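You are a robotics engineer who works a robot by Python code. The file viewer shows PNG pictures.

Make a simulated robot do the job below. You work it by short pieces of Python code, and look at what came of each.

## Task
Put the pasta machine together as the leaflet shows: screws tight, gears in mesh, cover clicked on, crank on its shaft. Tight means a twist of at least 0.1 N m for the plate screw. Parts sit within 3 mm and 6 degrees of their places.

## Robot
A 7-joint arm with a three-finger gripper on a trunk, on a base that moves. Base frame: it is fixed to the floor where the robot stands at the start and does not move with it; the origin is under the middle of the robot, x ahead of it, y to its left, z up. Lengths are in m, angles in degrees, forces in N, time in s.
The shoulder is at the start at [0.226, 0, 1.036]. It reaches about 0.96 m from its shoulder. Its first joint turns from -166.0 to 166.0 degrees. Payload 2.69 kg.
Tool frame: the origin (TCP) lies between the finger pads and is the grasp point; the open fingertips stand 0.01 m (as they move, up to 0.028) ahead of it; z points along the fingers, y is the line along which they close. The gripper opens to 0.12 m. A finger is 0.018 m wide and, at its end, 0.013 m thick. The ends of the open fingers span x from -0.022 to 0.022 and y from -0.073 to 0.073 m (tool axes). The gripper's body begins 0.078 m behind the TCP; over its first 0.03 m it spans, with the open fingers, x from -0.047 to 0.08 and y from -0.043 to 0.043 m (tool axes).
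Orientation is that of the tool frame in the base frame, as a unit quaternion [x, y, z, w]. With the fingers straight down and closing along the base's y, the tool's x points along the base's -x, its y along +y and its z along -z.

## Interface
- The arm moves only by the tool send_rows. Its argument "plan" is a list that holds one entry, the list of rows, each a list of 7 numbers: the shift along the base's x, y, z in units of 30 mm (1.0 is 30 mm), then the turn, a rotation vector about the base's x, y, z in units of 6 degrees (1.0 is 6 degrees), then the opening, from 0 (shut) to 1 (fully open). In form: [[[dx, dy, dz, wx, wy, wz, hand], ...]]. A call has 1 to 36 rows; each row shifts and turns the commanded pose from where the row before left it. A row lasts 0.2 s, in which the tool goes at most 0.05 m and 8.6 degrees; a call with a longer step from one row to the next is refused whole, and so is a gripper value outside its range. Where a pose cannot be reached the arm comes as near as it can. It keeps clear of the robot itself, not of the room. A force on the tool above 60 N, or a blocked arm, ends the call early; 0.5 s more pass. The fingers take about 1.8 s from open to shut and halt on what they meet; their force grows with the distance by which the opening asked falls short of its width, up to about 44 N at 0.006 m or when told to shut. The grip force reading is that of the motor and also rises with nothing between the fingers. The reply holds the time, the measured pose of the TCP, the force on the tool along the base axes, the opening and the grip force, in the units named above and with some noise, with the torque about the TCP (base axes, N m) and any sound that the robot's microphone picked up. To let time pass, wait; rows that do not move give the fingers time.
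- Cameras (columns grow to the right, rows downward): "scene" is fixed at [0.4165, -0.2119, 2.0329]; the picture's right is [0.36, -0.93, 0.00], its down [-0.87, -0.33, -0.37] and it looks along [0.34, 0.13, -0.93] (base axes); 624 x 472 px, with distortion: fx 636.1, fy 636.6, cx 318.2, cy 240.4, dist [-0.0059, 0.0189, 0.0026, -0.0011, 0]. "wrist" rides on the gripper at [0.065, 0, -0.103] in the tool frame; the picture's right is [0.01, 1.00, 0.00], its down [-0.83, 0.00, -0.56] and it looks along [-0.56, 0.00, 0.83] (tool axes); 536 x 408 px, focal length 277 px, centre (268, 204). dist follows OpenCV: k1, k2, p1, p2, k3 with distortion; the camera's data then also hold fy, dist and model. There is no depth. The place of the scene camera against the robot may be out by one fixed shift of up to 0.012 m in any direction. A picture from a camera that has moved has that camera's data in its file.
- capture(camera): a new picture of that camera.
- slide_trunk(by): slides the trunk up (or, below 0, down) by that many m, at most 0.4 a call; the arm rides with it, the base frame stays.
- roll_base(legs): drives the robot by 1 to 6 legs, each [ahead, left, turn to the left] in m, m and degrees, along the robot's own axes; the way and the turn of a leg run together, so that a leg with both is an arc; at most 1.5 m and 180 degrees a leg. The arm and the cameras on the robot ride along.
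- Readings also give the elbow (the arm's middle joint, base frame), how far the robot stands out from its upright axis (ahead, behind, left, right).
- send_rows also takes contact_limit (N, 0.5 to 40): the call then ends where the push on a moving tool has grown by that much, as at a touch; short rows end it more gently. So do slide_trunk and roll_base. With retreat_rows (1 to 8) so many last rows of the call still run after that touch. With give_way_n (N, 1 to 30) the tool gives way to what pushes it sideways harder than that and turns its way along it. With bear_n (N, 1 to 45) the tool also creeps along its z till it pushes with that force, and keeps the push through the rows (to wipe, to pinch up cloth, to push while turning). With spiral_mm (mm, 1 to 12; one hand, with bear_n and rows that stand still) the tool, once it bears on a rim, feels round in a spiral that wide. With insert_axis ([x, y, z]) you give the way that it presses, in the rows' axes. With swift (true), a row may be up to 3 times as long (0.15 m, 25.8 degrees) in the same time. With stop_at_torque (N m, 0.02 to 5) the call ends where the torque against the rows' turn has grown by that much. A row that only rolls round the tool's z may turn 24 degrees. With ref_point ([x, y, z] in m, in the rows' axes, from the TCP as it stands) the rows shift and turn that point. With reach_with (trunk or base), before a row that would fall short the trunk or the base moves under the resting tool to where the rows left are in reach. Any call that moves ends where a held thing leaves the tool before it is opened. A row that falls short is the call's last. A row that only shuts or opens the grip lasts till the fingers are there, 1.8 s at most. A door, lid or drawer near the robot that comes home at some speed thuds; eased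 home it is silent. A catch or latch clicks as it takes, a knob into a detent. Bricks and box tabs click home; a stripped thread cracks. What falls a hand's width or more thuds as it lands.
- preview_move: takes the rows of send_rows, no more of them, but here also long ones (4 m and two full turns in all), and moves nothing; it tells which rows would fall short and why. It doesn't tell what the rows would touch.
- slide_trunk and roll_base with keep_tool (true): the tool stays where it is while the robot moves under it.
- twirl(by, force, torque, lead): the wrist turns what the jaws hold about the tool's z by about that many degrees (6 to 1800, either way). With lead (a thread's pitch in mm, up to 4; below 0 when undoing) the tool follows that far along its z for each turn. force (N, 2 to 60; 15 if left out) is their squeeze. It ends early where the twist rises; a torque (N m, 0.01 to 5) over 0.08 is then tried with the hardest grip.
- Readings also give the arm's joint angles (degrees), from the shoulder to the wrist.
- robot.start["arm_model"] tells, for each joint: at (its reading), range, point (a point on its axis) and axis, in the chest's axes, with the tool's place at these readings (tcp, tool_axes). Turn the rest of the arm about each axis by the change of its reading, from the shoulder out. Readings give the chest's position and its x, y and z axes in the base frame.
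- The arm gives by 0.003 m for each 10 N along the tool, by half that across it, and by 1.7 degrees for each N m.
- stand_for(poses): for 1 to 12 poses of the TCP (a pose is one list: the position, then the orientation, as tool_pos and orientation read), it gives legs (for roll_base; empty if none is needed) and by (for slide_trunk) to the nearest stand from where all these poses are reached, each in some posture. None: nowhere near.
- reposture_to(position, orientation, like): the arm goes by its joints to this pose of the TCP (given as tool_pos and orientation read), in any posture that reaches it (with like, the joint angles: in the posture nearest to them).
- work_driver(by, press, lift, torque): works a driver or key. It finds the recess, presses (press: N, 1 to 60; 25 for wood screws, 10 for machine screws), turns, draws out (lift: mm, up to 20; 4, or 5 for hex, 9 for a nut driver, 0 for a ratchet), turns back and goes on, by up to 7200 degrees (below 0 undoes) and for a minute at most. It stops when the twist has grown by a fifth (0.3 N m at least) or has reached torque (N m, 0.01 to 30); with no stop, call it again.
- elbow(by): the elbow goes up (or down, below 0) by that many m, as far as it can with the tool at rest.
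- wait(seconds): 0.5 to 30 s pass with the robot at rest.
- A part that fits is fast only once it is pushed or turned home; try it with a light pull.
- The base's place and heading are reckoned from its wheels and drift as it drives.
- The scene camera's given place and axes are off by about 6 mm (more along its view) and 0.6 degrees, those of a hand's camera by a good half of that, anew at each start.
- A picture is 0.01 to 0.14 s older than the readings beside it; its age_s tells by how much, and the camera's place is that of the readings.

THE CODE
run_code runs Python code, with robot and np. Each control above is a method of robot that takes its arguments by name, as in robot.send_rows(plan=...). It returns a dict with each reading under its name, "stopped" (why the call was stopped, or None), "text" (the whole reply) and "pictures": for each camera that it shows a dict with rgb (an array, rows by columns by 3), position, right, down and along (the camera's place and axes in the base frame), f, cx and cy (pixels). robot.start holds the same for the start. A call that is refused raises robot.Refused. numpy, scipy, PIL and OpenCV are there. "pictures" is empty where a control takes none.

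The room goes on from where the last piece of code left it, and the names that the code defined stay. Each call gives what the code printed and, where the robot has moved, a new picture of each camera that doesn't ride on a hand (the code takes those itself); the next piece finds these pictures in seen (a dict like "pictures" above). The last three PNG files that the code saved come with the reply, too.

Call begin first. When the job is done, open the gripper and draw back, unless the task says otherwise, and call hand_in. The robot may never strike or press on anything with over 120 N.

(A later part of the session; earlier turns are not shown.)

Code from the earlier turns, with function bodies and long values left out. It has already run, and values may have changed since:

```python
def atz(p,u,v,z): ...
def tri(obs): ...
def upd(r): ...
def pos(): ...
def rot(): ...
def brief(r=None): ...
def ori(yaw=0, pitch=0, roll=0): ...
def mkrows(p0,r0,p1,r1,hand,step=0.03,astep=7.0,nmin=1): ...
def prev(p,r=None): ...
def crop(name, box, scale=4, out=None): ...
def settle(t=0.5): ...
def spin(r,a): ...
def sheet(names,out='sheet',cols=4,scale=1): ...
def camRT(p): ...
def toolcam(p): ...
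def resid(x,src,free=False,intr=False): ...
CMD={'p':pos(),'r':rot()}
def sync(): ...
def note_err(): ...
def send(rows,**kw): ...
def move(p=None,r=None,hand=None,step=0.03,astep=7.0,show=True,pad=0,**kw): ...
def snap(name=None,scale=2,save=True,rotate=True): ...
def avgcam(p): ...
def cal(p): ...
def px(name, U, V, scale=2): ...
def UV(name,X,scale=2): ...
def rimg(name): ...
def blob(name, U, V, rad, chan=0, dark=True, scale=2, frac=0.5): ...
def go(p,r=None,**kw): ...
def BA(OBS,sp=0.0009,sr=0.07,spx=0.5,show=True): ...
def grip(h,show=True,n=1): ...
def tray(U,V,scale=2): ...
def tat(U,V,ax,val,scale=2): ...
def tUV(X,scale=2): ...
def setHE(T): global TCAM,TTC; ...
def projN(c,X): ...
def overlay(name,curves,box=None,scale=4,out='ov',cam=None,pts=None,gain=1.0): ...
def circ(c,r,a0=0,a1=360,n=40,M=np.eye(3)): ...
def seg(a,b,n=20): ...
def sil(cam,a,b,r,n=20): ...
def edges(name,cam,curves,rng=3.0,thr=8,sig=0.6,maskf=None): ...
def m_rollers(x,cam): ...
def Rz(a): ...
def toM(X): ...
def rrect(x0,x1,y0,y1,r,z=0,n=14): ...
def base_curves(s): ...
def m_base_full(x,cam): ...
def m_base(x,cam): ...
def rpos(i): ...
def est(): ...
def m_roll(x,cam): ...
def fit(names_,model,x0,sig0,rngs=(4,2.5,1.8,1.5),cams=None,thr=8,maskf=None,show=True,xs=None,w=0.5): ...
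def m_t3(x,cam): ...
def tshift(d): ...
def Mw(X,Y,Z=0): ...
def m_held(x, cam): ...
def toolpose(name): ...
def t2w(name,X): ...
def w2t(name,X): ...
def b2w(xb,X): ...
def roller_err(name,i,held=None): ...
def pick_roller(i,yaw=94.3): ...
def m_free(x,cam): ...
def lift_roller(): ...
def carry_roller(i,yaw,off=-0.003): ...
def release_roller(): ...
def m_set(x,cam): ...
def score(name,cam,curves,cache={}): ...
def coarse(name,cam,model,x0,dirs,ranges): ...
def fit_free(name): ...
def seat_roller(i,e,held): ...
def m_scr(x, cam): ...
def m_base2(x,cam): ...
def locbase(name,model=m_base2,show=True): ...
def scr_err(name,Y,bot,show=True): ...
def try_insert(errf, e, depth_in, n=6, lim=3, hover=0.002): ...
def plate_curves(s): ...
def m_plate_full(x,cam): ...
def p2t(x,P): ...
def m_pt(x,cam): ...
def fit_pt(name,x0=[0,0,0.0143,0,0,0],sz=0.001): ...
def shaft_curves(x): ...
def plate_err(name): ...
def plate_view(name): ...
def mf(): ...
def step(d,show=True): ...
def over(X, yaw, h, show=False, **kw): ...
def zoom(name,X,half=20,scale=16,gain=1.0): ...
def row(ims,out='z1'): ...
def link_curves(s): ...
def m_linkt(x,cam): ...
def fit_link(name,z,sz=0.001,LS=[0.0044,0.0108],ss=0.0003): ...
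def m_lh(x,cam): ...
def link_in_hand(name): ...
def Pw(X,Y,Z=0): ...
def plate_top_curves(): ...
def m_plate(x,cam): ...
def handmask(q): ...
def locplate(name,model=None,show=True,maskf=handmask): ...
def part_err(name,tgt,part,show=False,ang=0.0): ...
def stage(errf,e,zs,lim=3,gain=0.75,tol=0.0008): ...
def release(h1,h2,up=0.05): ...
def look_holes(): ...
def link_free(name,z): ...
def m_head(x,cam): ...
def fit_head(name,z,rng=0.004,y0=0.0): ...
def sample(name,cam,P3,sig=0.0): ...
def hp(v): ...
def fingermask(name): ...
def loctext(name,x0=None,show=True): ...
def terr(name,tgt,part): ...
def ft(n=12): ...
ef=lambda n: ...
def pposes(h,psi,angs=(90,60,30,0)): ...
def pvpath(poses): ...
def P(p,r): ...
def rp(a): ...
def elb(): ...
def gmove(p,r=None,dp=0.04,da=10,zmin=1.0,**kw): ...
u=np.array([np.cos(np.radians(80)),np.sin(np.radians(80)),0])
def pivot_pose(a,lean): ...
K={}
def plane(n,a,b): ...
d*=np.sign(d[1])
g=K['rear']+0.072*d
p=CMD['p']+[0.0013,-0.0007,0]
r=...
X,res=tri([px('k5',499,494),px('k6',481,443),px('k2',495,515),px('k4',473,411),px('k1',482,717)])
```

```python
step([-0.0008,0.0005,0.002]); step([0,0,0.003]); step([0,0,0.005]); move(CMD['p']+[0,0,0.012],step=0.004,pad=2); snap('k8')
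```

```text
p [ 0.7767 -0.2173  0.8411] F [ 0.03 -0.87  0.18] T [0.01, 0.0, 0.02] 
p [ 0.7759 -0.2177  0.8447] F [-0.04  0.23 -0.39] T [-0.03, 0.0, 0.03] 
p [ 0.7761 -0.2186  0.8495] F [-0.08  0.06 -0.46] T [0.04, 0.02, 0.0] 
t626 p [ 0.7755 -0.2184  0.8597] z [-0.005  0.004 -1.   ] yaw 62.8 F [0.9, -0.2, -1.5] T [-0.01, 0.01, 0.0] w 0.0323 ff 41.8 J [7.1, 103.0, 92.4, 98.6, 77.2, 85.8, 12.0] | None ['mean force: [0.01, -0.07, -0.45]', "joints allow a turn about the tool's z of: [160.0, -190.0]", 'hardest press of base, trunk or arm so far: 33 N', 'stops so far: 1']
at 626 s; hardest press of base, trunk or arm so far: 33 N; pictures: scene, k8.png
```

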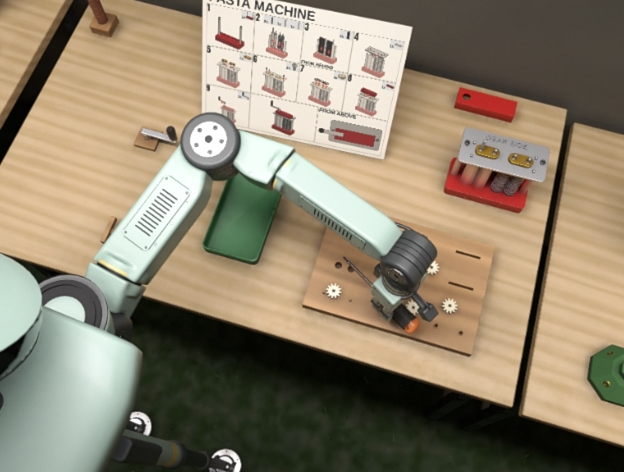

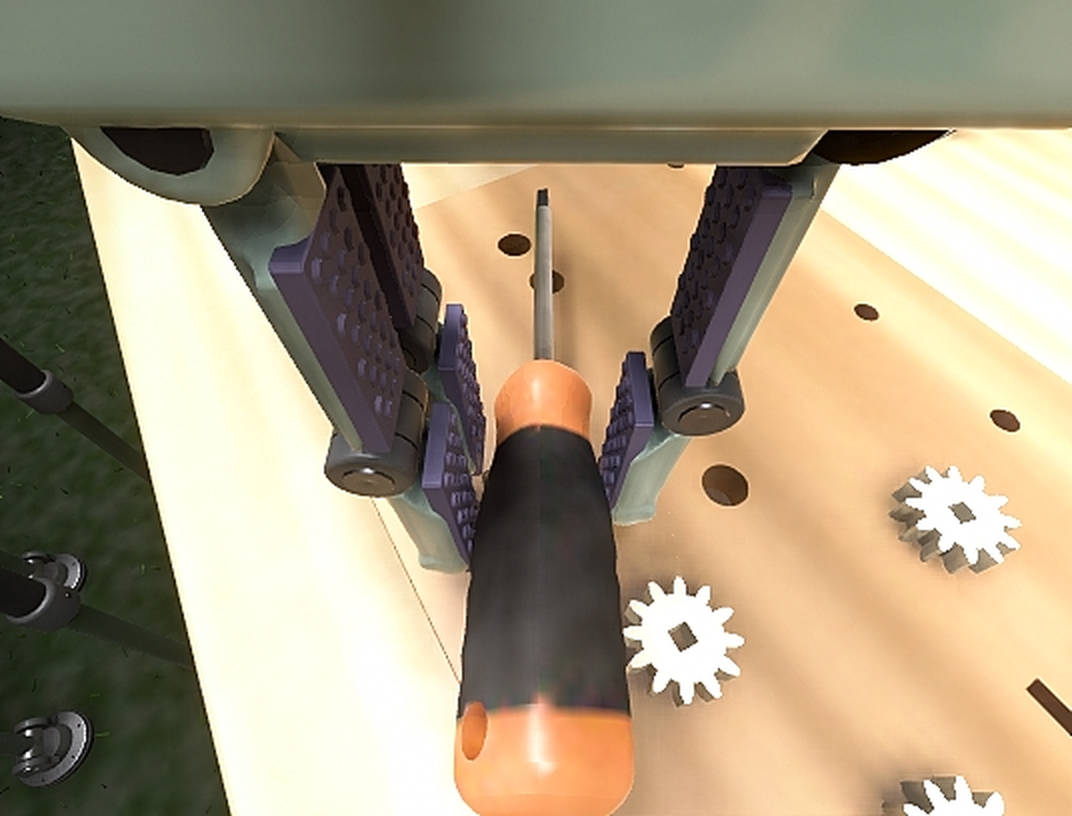

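```python
gmove([0.872,-0.17,0.862],ori(70,0),pad=1)
move([0.872,-0.17,0.846],step=0.004,contact_limit=2.5)
r=move([0.872,-0.17,0.834],step=0.0015,contact_limit=2.5,pad=2); snap('k9')
```

```text
t629 p [ 0.8711 -0.169   0.8648] z [-0.003  0.    -1.   ] yaw 69.9 F [0.3, -0.3, -1.2] T [-0.01, 0.03, 0.0] w 0.0323 ff 41.4 J [-1.9, 102.8, 92.6, 93.9, 77.2, 86.6, 18.6] | None ["joints allow a turn about the tool's z of: [150.0, -200.0]", 'hardest press of base, trunk or arm so far: 33 N', 'stops so far: 1']
elbow [0.8463 0.1917 1.1152]
t630 p [ 0.8706 -0.1699  0.8485] z [-0.001  0.002 -1.   ] yaw 69.9 F [0.3, 0.2, -0.8] T [-0.03, -0.01, 0.01] w 0.0323 ff 41.5 J [-1.6, 101.7, 93.9, 94.2, 78.5, 85.4, 18.3] | None ["joints allow a turn about the tool's z of: [150.0, -200.0]", 'hardest press of base, trunk or arm so far: 33 N', 'stops so far: 1']
t632 p [ 0.8708 -0.1701  0.8399] z [-0.001  0.002 -1.   ] yaw 69.9 F [-0.7, -0.8, 1.0] T [-0.02, 0.0, 0.03] w 0.0323 ff 41.7 J [-1.6, 101.0, 94.7, 94.3, 79.2, 84.7, 18.2] | stopped in row 8: the force on the tool changed by as much as was asked; the commanded pose now lies on the row's line, as far along as the tool got ["joints allow a turn about the tool's z of: [150.0, -200.0]", 'hardest press of base, trunk or arm so far: 33 N', 'stops so far: 1', "stopped in row 8: the force on the tool changed by as much as was asked; the commanded pose now lies on the row's line, as far along as the tool got"]
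at 632 s; hardest press of base, trunk or arm so far: 33 N; pictures: scene, k9.png
```

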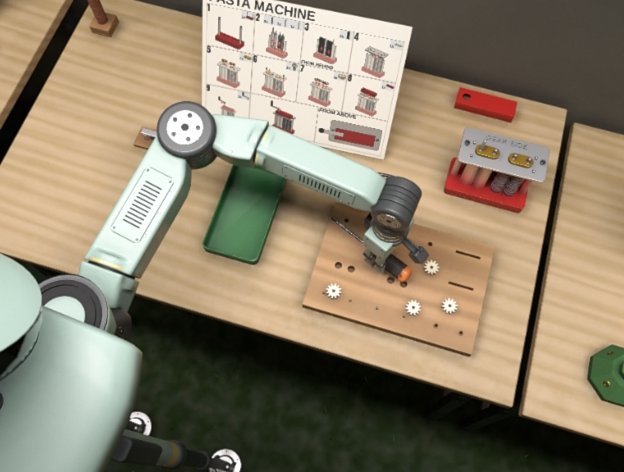

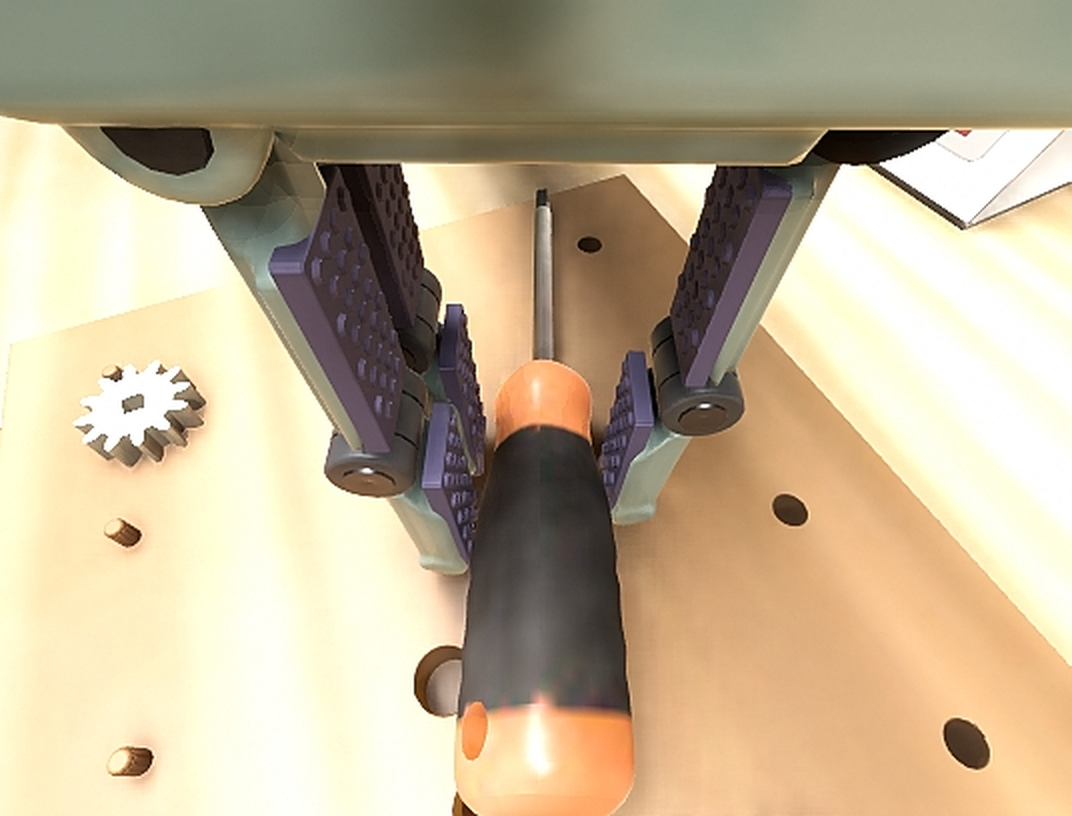

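```python
grip(0.31,n=3); grip(0.45,n=2)
u70=np.array([np.cos(np.radians(70)),np.sin(np.radians(70)),0])
move(CMD['p']+[0,0,0.035],step=0.012,show=False)
move(CMD['p']-0.036*u70,step=0.02,pad=2); snap('m1')
```

```text
t633 p [ 0.8703 -0.1689  0.8407] z [-0.001  0.002 -1.   ] yaw 69.9 F [-0.3, -0.1, -0.5] T [0.02, 0.02, 0.01] w 0.0365 ff 0.0 J [-1.7, 101.0, 94.6, 94.5, 79.2, 84.7, 18.1] | None ['mean force: [0.0, 0.01, 0.22]', "joints allow a turn about the tool's z of: [150.0, -200.0]", 'hardest press of base, trunk or arm so far: 33 N', 'stops so far: 1']
t634 p [ 0.8703 -0.1689  0.8406] z [-0.001  0.002 -1.   ] yaw 69.9 F [-0.2, -0.3, 0.5] T [-0.03, 0.04, 0.03] w 0.0539 ff 0.3 J [-1.7, 101.0, 94.6, 94.5, 79.2, 84.7, 18.1] | None ['mean force: [0.0, -0.04, 0.13]', "joints allow a turn about the tool's z of: [150.0, -200.0]", 'hardest press of base, trunk or arm so far: 33 N', 'stops so far: 1']
t636 p [ 0.8564 -0.2013  0.8729] z [-0.001  0.002 -1.   ] yaw 69.8 F [-0.1, 0.1, 0.4] T [0.0, -0.02, -0.02] w 0.0539 ff 0.1 J [3.4, 103.3, 92.7, 90.0, 76.6, 87.5, 17.2] | None ['mean force: [0.06, -0.38, 0.09]', "joints allow a turn about the tool's z of: [150.0, -190.0]", 'hardest press of base, trunk or arm so far: 33 N', 'stops so far: 1']
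at 636 s; hardest press of base, trunk or arm so far: 33 N; pictures: scene, m1.png
```

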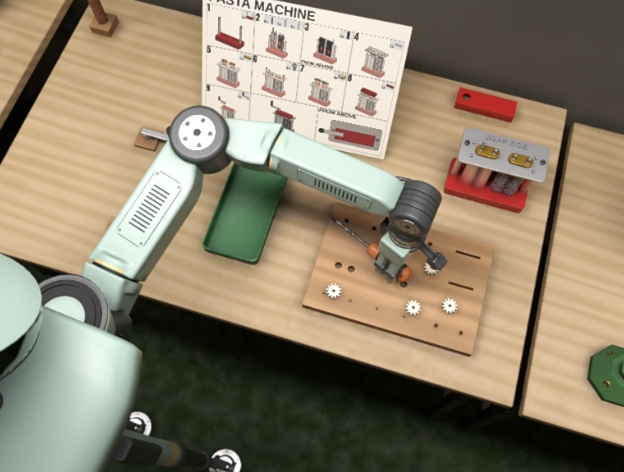

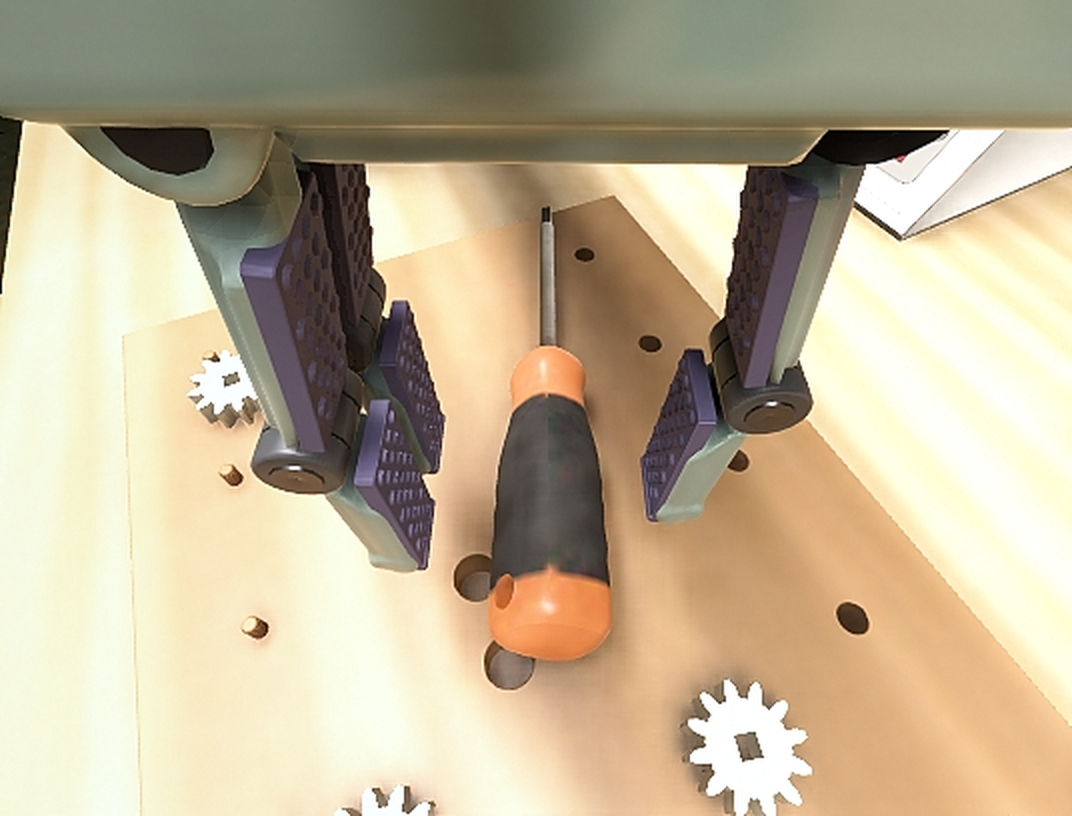

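```python
tipW=atz(*px('m1',546,207),0.8087); midW=atz(*px('m1',551,560),0.820); print(tipW,midW,w2t('m1',midW),w2t('m1',tipW))
e=w2t('m1',midW)[1]
p=tshift([0,e,0])
move([p[0],p[1],0.845],step=0.008,contact_limit=3,show=False)
move([p[0],p[1],0.834],step=0.002,contact_limit=3,pad=2)
grip(0.32,n=2)
grip(0.258,n=4); snap('m2')
```

```text
[ 0.9167 -0.0453  0.8087] [ 0.8561 -0.212   0.82  ] [ 0.0104 -0.0031  0.053 ] [-0.167  -0.0024  0.0645]
t640 p [ 0.862  -0.206   0.8327] z [ 0.  0. -1.] yaw 69.8 F [0.9, -0.2, -0.4] T [0.03, -0.01, 0.02] w 0.0539 ff 0.1 J [4.0, 100.2, 95.7, 89.7, 79.6, 84.5, 17.3] | None ['mean force: [0.05, 0.47, -0.12]', "joints allow a turn about the tool's z of: [150.0, -200.0]", 'hardest press of base, trunk or arm so far: 33 N', 'stops so far: 1']
t640 p [ 0.862 -0.206  0.833] z [ 0.  0. -1.] yaw 69.8 F [0.0, 0.5, 0.7] T [-0.03, 0.0, -0.02] w 0.038 ff 0.0 J [4.0, 100.3, 95.7, 89.7, 79.6, 84.5, 17.3] | None ['mean force: [-0.23, -0.25, 0.0]', "joints allow a turn about the tool's z of: [150.0, -200.0]", 'hardest press of base, trunk or arm so far: 33 N', 'stops so far: 1']
t642 p [ 0.8618 -0.2059  0.833 ] z [ 0.  0. -1.] yaw 69.8 F [0.4, 0.6, -0.8] T [-0.01, 0.01, -0.01] w 0.0346 ff 16.7 J [4.0, 100.3, 95.7, 89.7, 79.6, 84.5, 17.3] | None ['mean force: [-0.07, 0.02, 0.26]', "joints allow a turn about the tool's z of: [150.0, -200.0]", 'hardest press of base, trunk or arm so far: 33 N', 'stops so far: 1']
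at 642 s; hardest press of base, trunk or arm so far: 33 N; pictures: scene, m2.png
```

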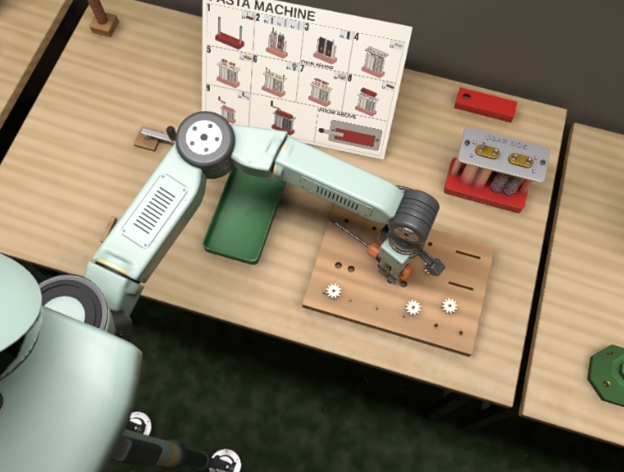

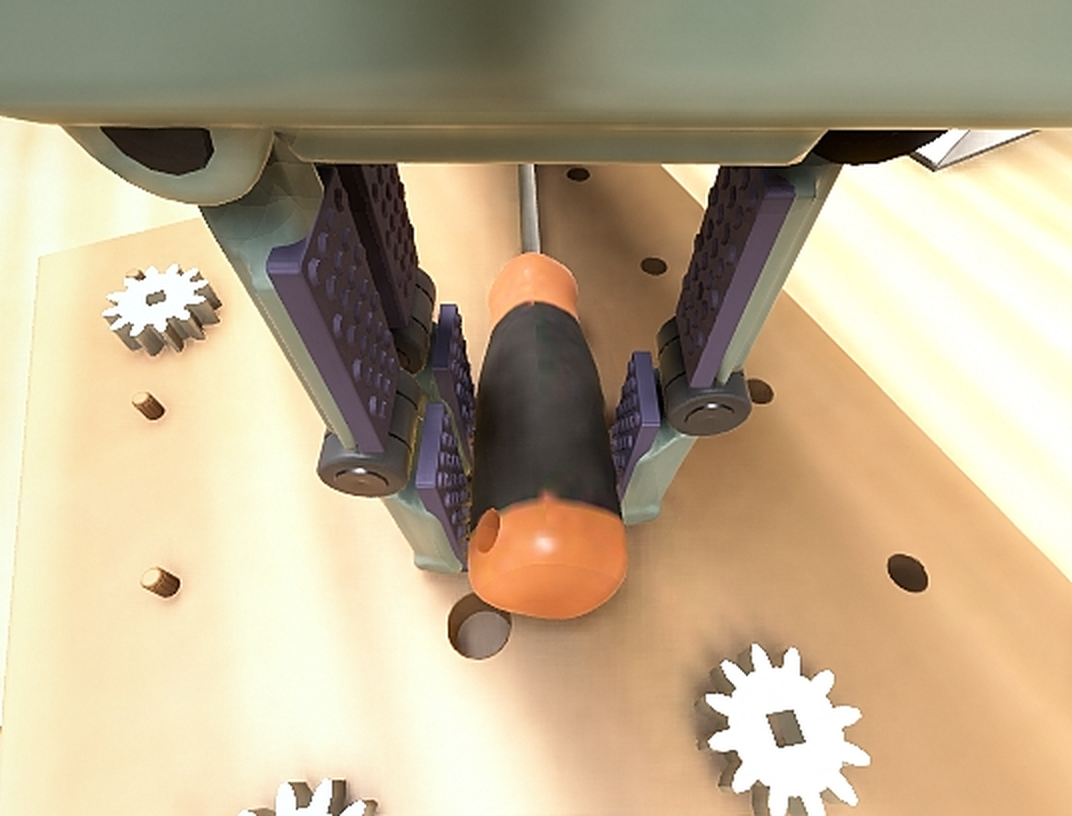

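```python
grip(0.32,n=2); grip(0.242,n=4); snap('m3')
for (U,V,z) in [(527,167,0.813),(531,250,0.8145),(547,560,0.8205)]:
    print(w2t('m3',atz(*px('m3',U,V),z)))
print(w2t('m3',tipW))
move(CMD['p']+[0,0,0.02],step=0.005,pad=2); snap('m4')
```

```text
t643 p [ 0.8618 -0.2059  0.833 ] z [ 0.  0. -1.] yaw 69.8 F [-0.1, 0.2, -0.4] T [0.02, -0.02, -0.01] w 0.0384 ff 0.1 J [4.0, 100.3, 95.7, 89.7, 79.6, 84.5, 17.3] | None ['mean force: [0.04, 0.06, 0.14]', "joints allow a turn about the tool's z of: [150.0, -200.0]", 'hardest press of base, trunk or arm so far: 33 N', 'stops so far: 1']
t644 p [ 0.8617 -0.2059  0.833 ] z [ 0.  0. -1.] yaw 69.8 F [0.7, -0.5, -0.5] T [0.02, -0.02, -0.04] w 0.034 ff 25.5 J [4.0, 100.3, 95.7, 89.7, 79.6, 84.5, 17.3] | None ['mean force: [-0.05, -0.12, 0.08]', "joints allow a turn about the tool's z of: [150.0, -200.0]", 'hardest press of base, trunk or arm so far: 33 N', 'stops so far: 1']
[-0.1299  0.0056  0.0199]
[-0.0812  0.0035  0.0184]
[ 0.0241 -0.0012  0.0124]
[-0.168   0.0033  0.0242]
t646 p [ 0.8608 -0.2049  0.8533] z [-0.003  0.    -1.   ] yaw 69.8 F [-1.1, 0.4, -0.8] T [-0.05, 0.04, -0.02] w 0.034 ff 25.9 J [4.0, 101.8, 94.1, 89.3, 78.0, 86.1, 17.5] | None ['mean force: [-0.13, -0.13, -1.25]', "joints allow a turn about the tool's z of: [150.0, -200.0]", 'hardest press of base, trunk or arm so far: 33 N', 'stops so far: 1']
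at 646 s; hardest press of base, trunk or arm so far: 33 N; pictures: scene, m3.png, m4.png
```

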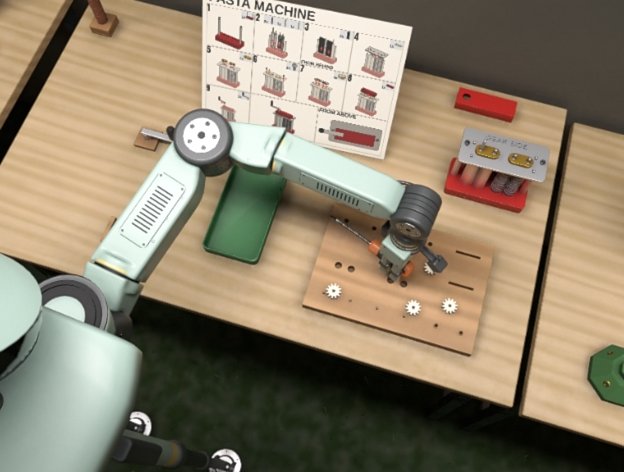

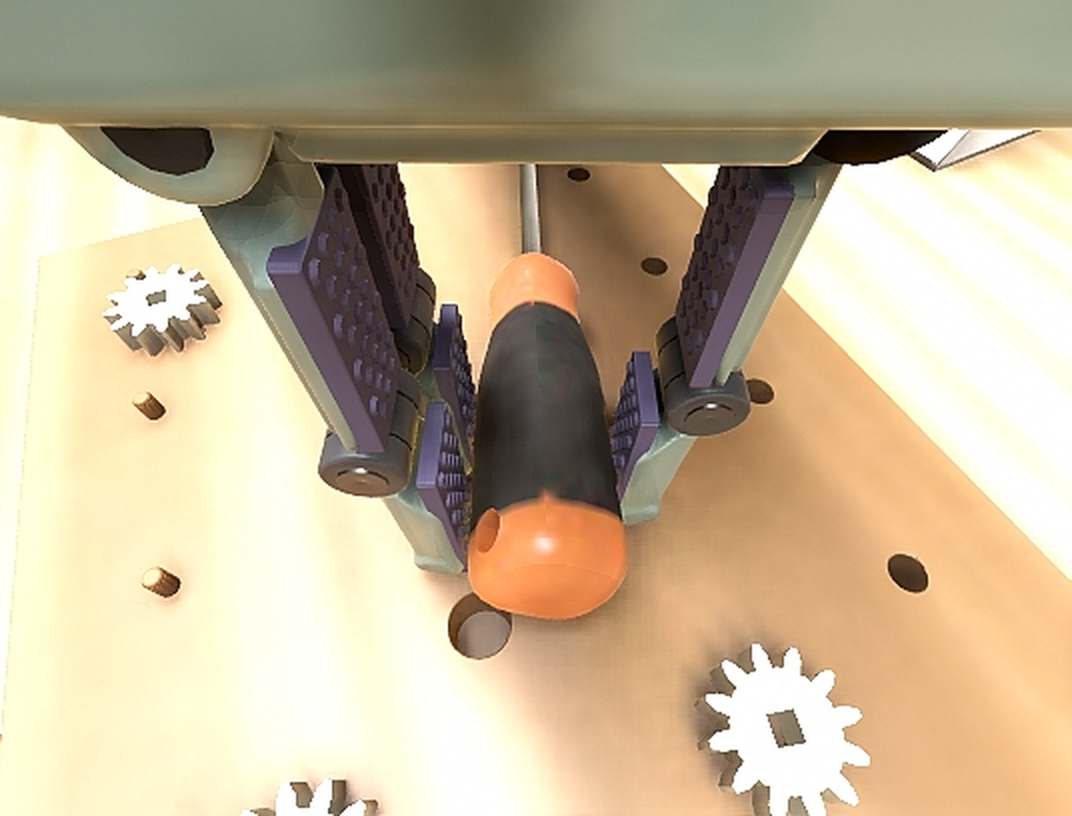

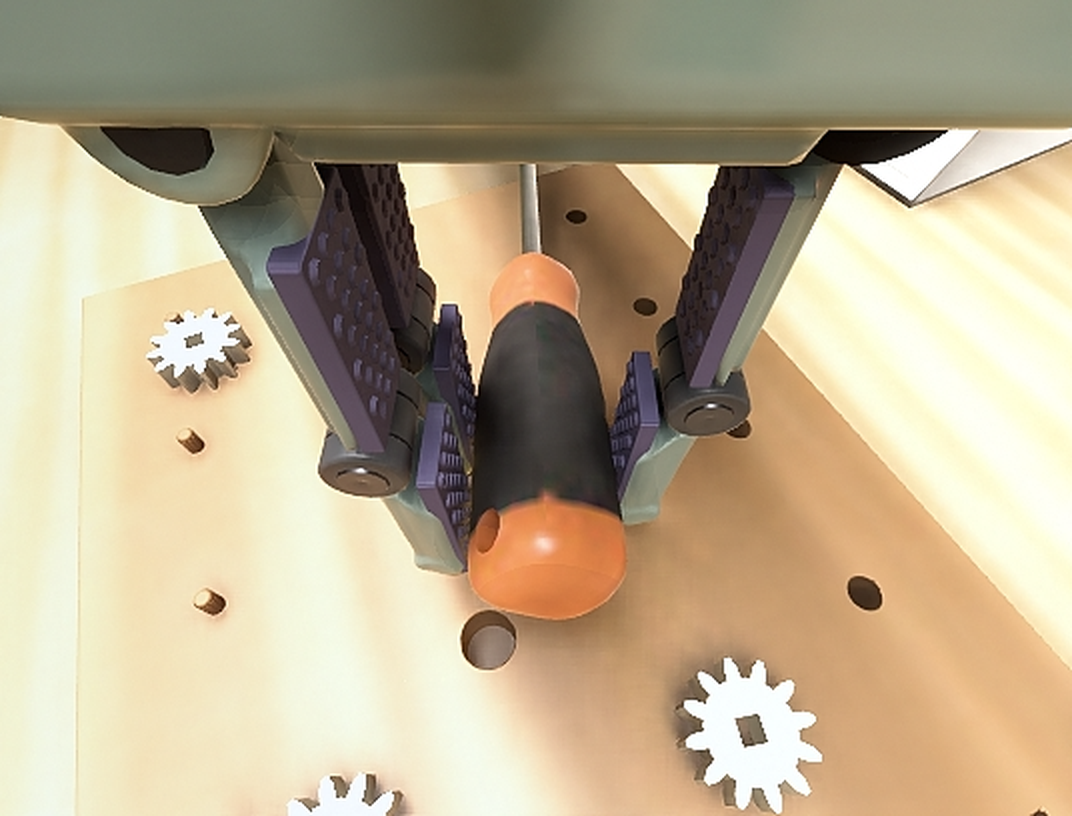

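```python
DT=np.array([-0.168,0.0066,0.0242]); CT=np.array([0,0,0.0138]); LD=np.linalg.norm(DT-CT)
HH=np.array([0.8266,-0.0938,0.802])
gmove([0.84,-0.16,1.0],rp(0),dp=0.06)
r=rp(68); p=HH+[0,0,0.02]-r.apply(DT); print(p)
gmove([p[0],p[1],1.0],r,dp=0.05,da=8,zmin=1.03)
gmove(p,r,dp=0.015,pad=2,contact_limit=4); print(pos()+rot().apply(DT)); snap('m5')
```

```text
t648 p [ 0.84   -0.1598  0.9992] z [-0.008  0.004 -1.   ] yaw 79.9 F [0.4, -0.5, -0.2] T [-0.02, 0.05, 0.01] w 0.034 ff 25.3 J [-3.1, 113.4, 82.6, 92.3, 65.9, 96.0, 7.8] | None ["joints allow a turn about the tool's z of: [170.0, -180.0]", 'hardest press of base, trunk or arm so far: 33 N', 'stops so far: 1']
elbow [0.8249 0.1975 1.182 ]
[ 0.8261 -0.1348  0.9868]
elbow low [0.8152 0.3759 1.0103]
elbow low [0.7888 0.4277 1.0055]
t658 p [ 0.8243 -0.1337  1.0004] z [-0.16  -0.915 -0.37 ] yaw 80.0 F [-0.1, -0.2, -1.2] T [0.0, -0.01, 0.0] w 0.034 ff 25.0 J [-43.1, 97.6, 86.0, 125.0, 42.7, 26.8, 42.7] | None ['hardest press of base, trunk or arm so far: 33 N', 'stops so far: 1']
elbow [0.7789 0.4327 1.086 ]
t659 p [ 0.8257 -0.135   0.9859] z [-0.166 -0.911 -0.378] yaw 79.7 F [0.0, 0.4, -1.4] T [-0.01, -0.02, -0.02] w 0.034 ff 25.2 J [-42.7, 96.8, 87.8, 124.8, 43.8, 26.5, 43.2] | None ['mean force: [-0.1, 0.11, -0.79]', "joints allow a turn about the tool's z of: [150.0, -280.0]", 'hardest press of base, trunk or arm so far: 33 N', 'stops so far: 1']
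elbow [0.7832 0.4302 1.0829]
[ 0.8265 -0.0933  0.8212]
at 659 s; hardest press of base, trunk or arm so far: 33 N; pictures: scene, m5.png
```

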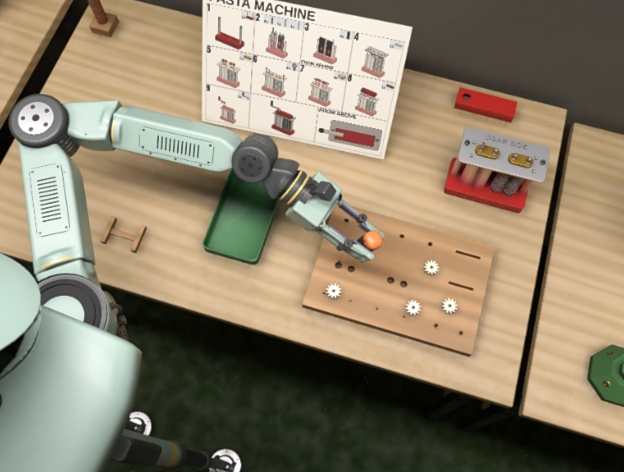

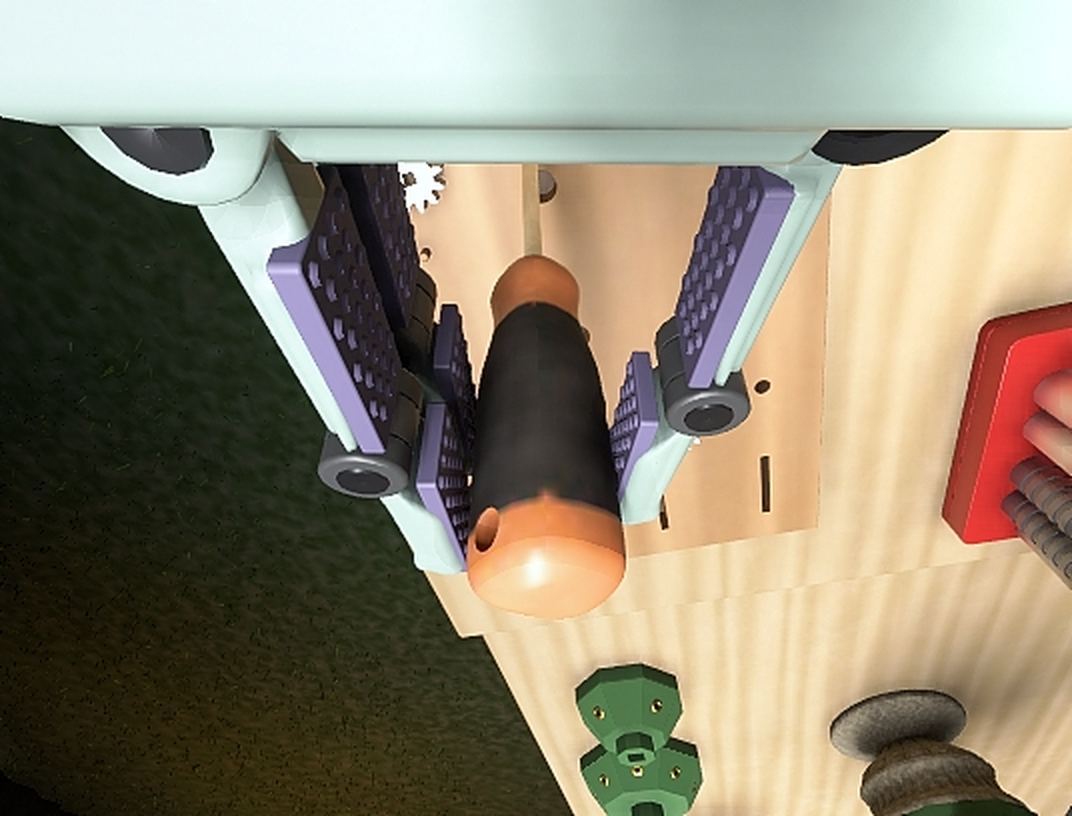

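```python
move(CMD['p']+[0,0.001,-0.015],step=0.005,contact_limit=3,show=False)
r=move(CMD['p']+[0,0.001,-0.021],step=0.002,contact_limit=3,pad=2); tipb=pos()+rot().apply(DT); print(tipb, elb())
assert tipb[2]<0.795
move(CMD['p']+[0,0,0.003],step=0.002,pad=1,show=False)
C0=CMD['p']+CMD['r'].apply(CT); print(C0)
def piv(a,c,lim=7):
    r=rp(a); res=move(c-r.apply(CT),r,step=0.003,astep=1.5,pad=3,contact_limit=lim,show=False)
    print('a',a,'F',res.get('mean force',res['force']),'T',res['torque'],'w',res['grip_width'],'ff',res['finger_force'],'elb',elb()[2],res['stopped'] or '')
    return res
for a in (66,64,61):
    res=piv(a,C0)
    if res['stopped']: break
snap('m6')
```

```text
t663 p [ 0.8263 -0.1332  0.9509] z [-0.16  -0.913 -0.374] yaw 80.1 F [0.0, 1.0, -0.4] T [-0.02, -0.01, 0.0] w 0.034 ff 24.5 J [-42.7, 94.0, 91.8, 125.2, 46.3, 25.0, 45.5] | stopped in row 12: the force on the tool changed by as much as was asked; the commanded pose now lies on the row's line, as far along as the tool got ["joints allow a turn about the tool's z of: [150.0, -290.0]", 'hardest press of base, trunk or arm so far: 33 N', 'stops so far: 1', "stopped in row 12: the force on the tool changed by as much as was asked; the commanded pose now lies on the row's line, as far along as the tool got"]
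[ 0.8269 -0.0922  0.7861] [0.7861 0.4349 1.0639]
[ 0.8241 -0.1458  0.9487]
a 66 F [-0.77, -0.56, -1.01] T [-0.07, 0.12, 0.06] w 0.034 ff 24.7 elb 1.0796 
a 64 F [-0.84, -0.22, -0.83] T [-0.07, 0.1, 0.01] w 0.0337 ff 24.2 elb 1.0909 
a 61 F [-0.63, -1.42, -0.7] T [-0.16, 0.16, 0.02] w 0.0337 ff 23.5 elb 1.1079
at 668 s; hardest press of base, trunk or arm so far: 33 N; pictures: scene, m6.png
```

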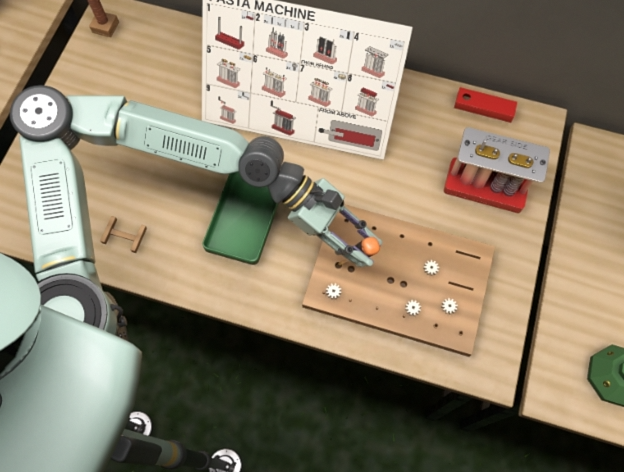

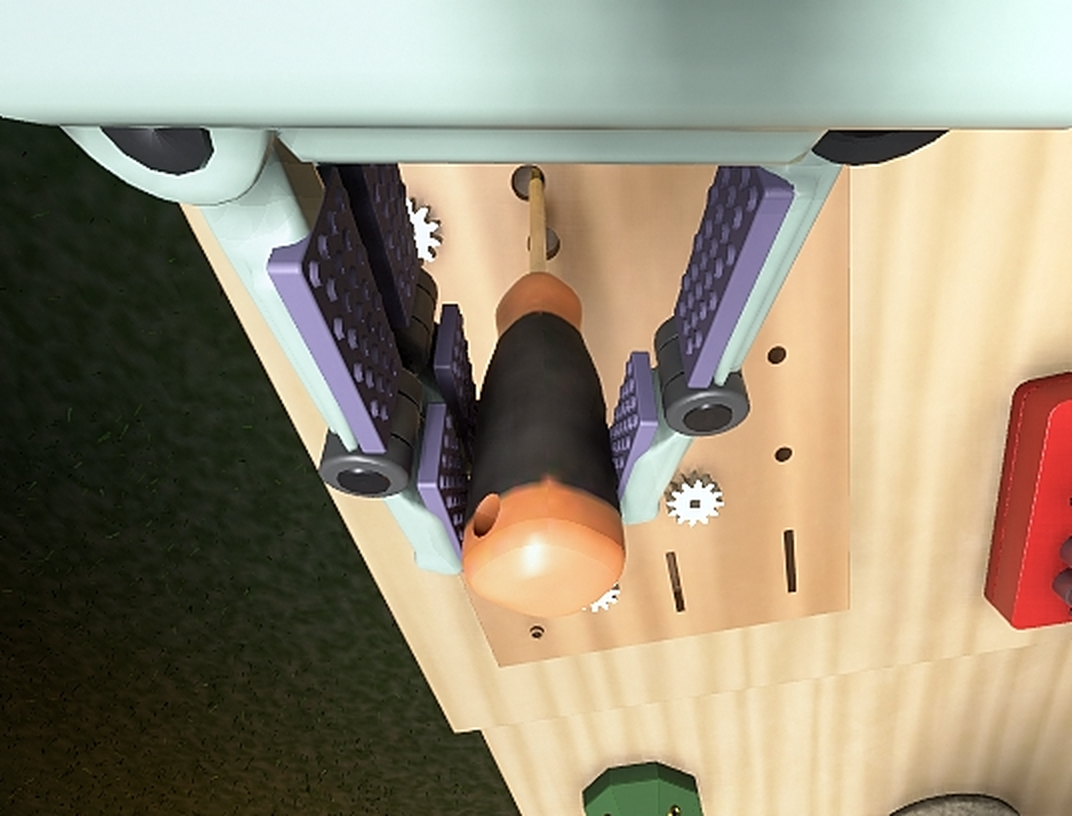

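```python
def probe(back=0.003,maxd=0.009):
    z0=CMD['p'][2]; p0=CMD['p'].copy()
    r=move(CMD['p']+[0,0,-maxd],step=0.0015,contact_limit=2.0,pad=2,show=False)
    dz=pos()[2]-z0; hit=bool(r['stopped'])
    move([p0[0],p0[1],CMD['p'][2]+(back if hit else 0)],step=0.003,pad=1,show=False)
    print('  probe dz %.1f'%(dz*1000),hit); return CMD['p'][2]-p0[2]
C=C0+[-0.002,0,0]
for a in (53,45):
    res=piv(a,C)
    if res['stopped'] or res['finger_force']<12: break
    C[2]+=probe()
snap('m7')
```

```text
a 53 F [-0.81, -0.95, -0.77] T [-0.17, 0.07, 0.05] w 0.0337 ff 23.9 elb 1.1615 
  probe dz -2.9 True
a 45 F [-0.95, -0.56, -1.18] T [-0.06, 0.15, 0.08] w 0.0333 ff 22.7 elb 1.1715 
  probe dz -2.9 True
at 677 s; hardest press of base, trunk or arm so far: 33 N; pictures: scene, m7.png
```

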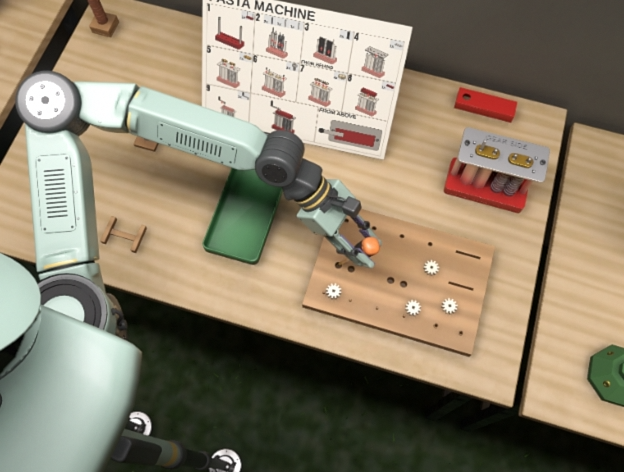

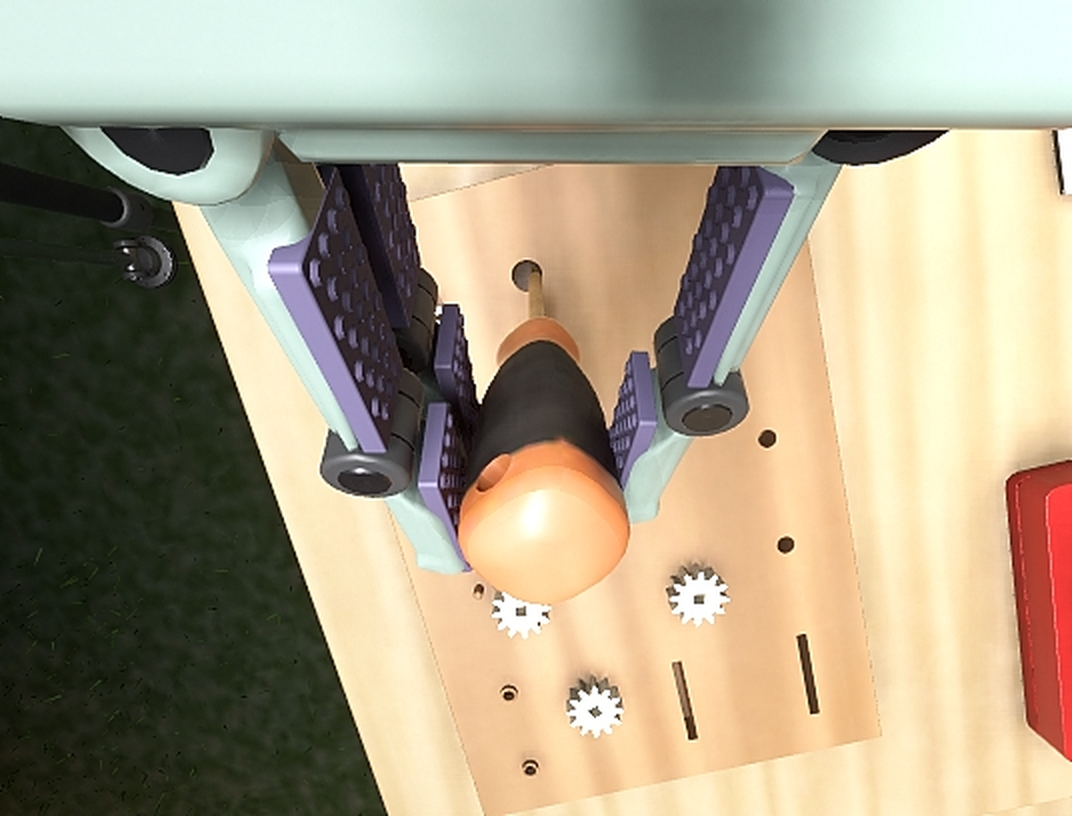

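```python
def cen(TW,lean): return TW+LD*(np.cos(np.radians(lean))*np.array([0,0,1])-np.sin(np.radians(lean))*u)
C=C+[-0.002,0,0]
TW=C-cen(np.zeros(3),19); print(TW)
for a,lean in [(38,17),(31,14),(24,11)]:
    res=piv(a,cen(TW,lean))
    if res['stopped'] or res['finger_force']<14: break
    TW[2]+=probe()
snap('m8')
```

```text
[ 0.8296 -0.0918  0.7897]
a 38 F [-1.05, -1.56, -0.43] T [-0.2, 0.21, 0.06] w 0.0327 ff 21.3 elb 1.1645 
  probe dz -5.0 True
a 31 F [0.02, -0.69, -0.92] T [-0.11, 0.02, -0.03] w 0.0327 ff 22.2 elb 1.1576 
  probe dz -2.1 True
a 24 F [-0.06, -0.9, -0.79] T [-0.14, 0.03, 0.02] w 0.0327 ff 22.0 elb 1.1648 
  probe dz -5.4 True
at 691 s; hardest press of base, trunk or arm so far: 33 N; pictures: scene, m8.png
```

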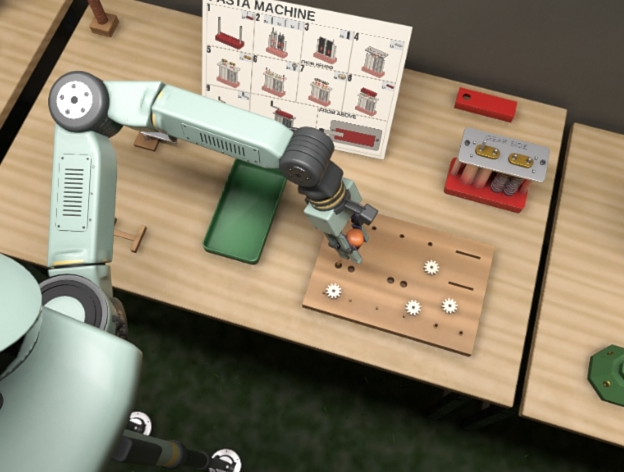

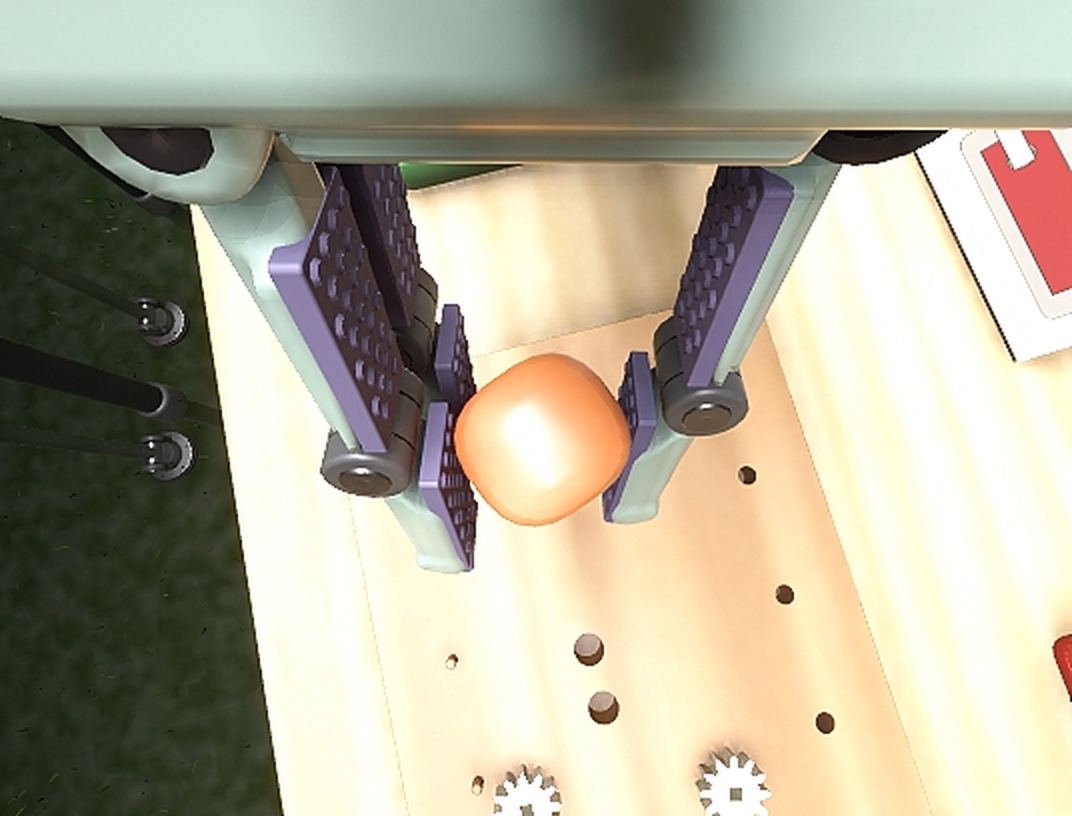

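```python
for a,lean in [(17,8),(11,5),(5,3)]:
    res=piv(a,cen(TW,lean))
    if res['stopped'] or res['finger_force']<14: break
    TW[2]+=probe()
    snap('m9_%d'%a)
```

```text
a 17 F [-0.65, -0.78, -0.3] T [-0.11, 0.11, 0.0] w 0.0327 ff 22.2 elb 1.1675 
  probe dz -2.8 True
a 11 F [0.2, -0.65, -0.68] T [-0.11, -0.04, 0.0] w 0.0327 ff 21.8 elb 1.1607 
  probe dz -4.3 True
a 5 F [-0.22, -0.38, -1.16] T [-0.13, 0.11, 0.02] w 0.0327 ff 21.5 elb 1.1598 
  probe dz -2.8 True
at 704 s; hardest press of base, trunk or arm so far: 33 N; pictures: scene, m9_17.png, m9_11.png, m9_5.png
```

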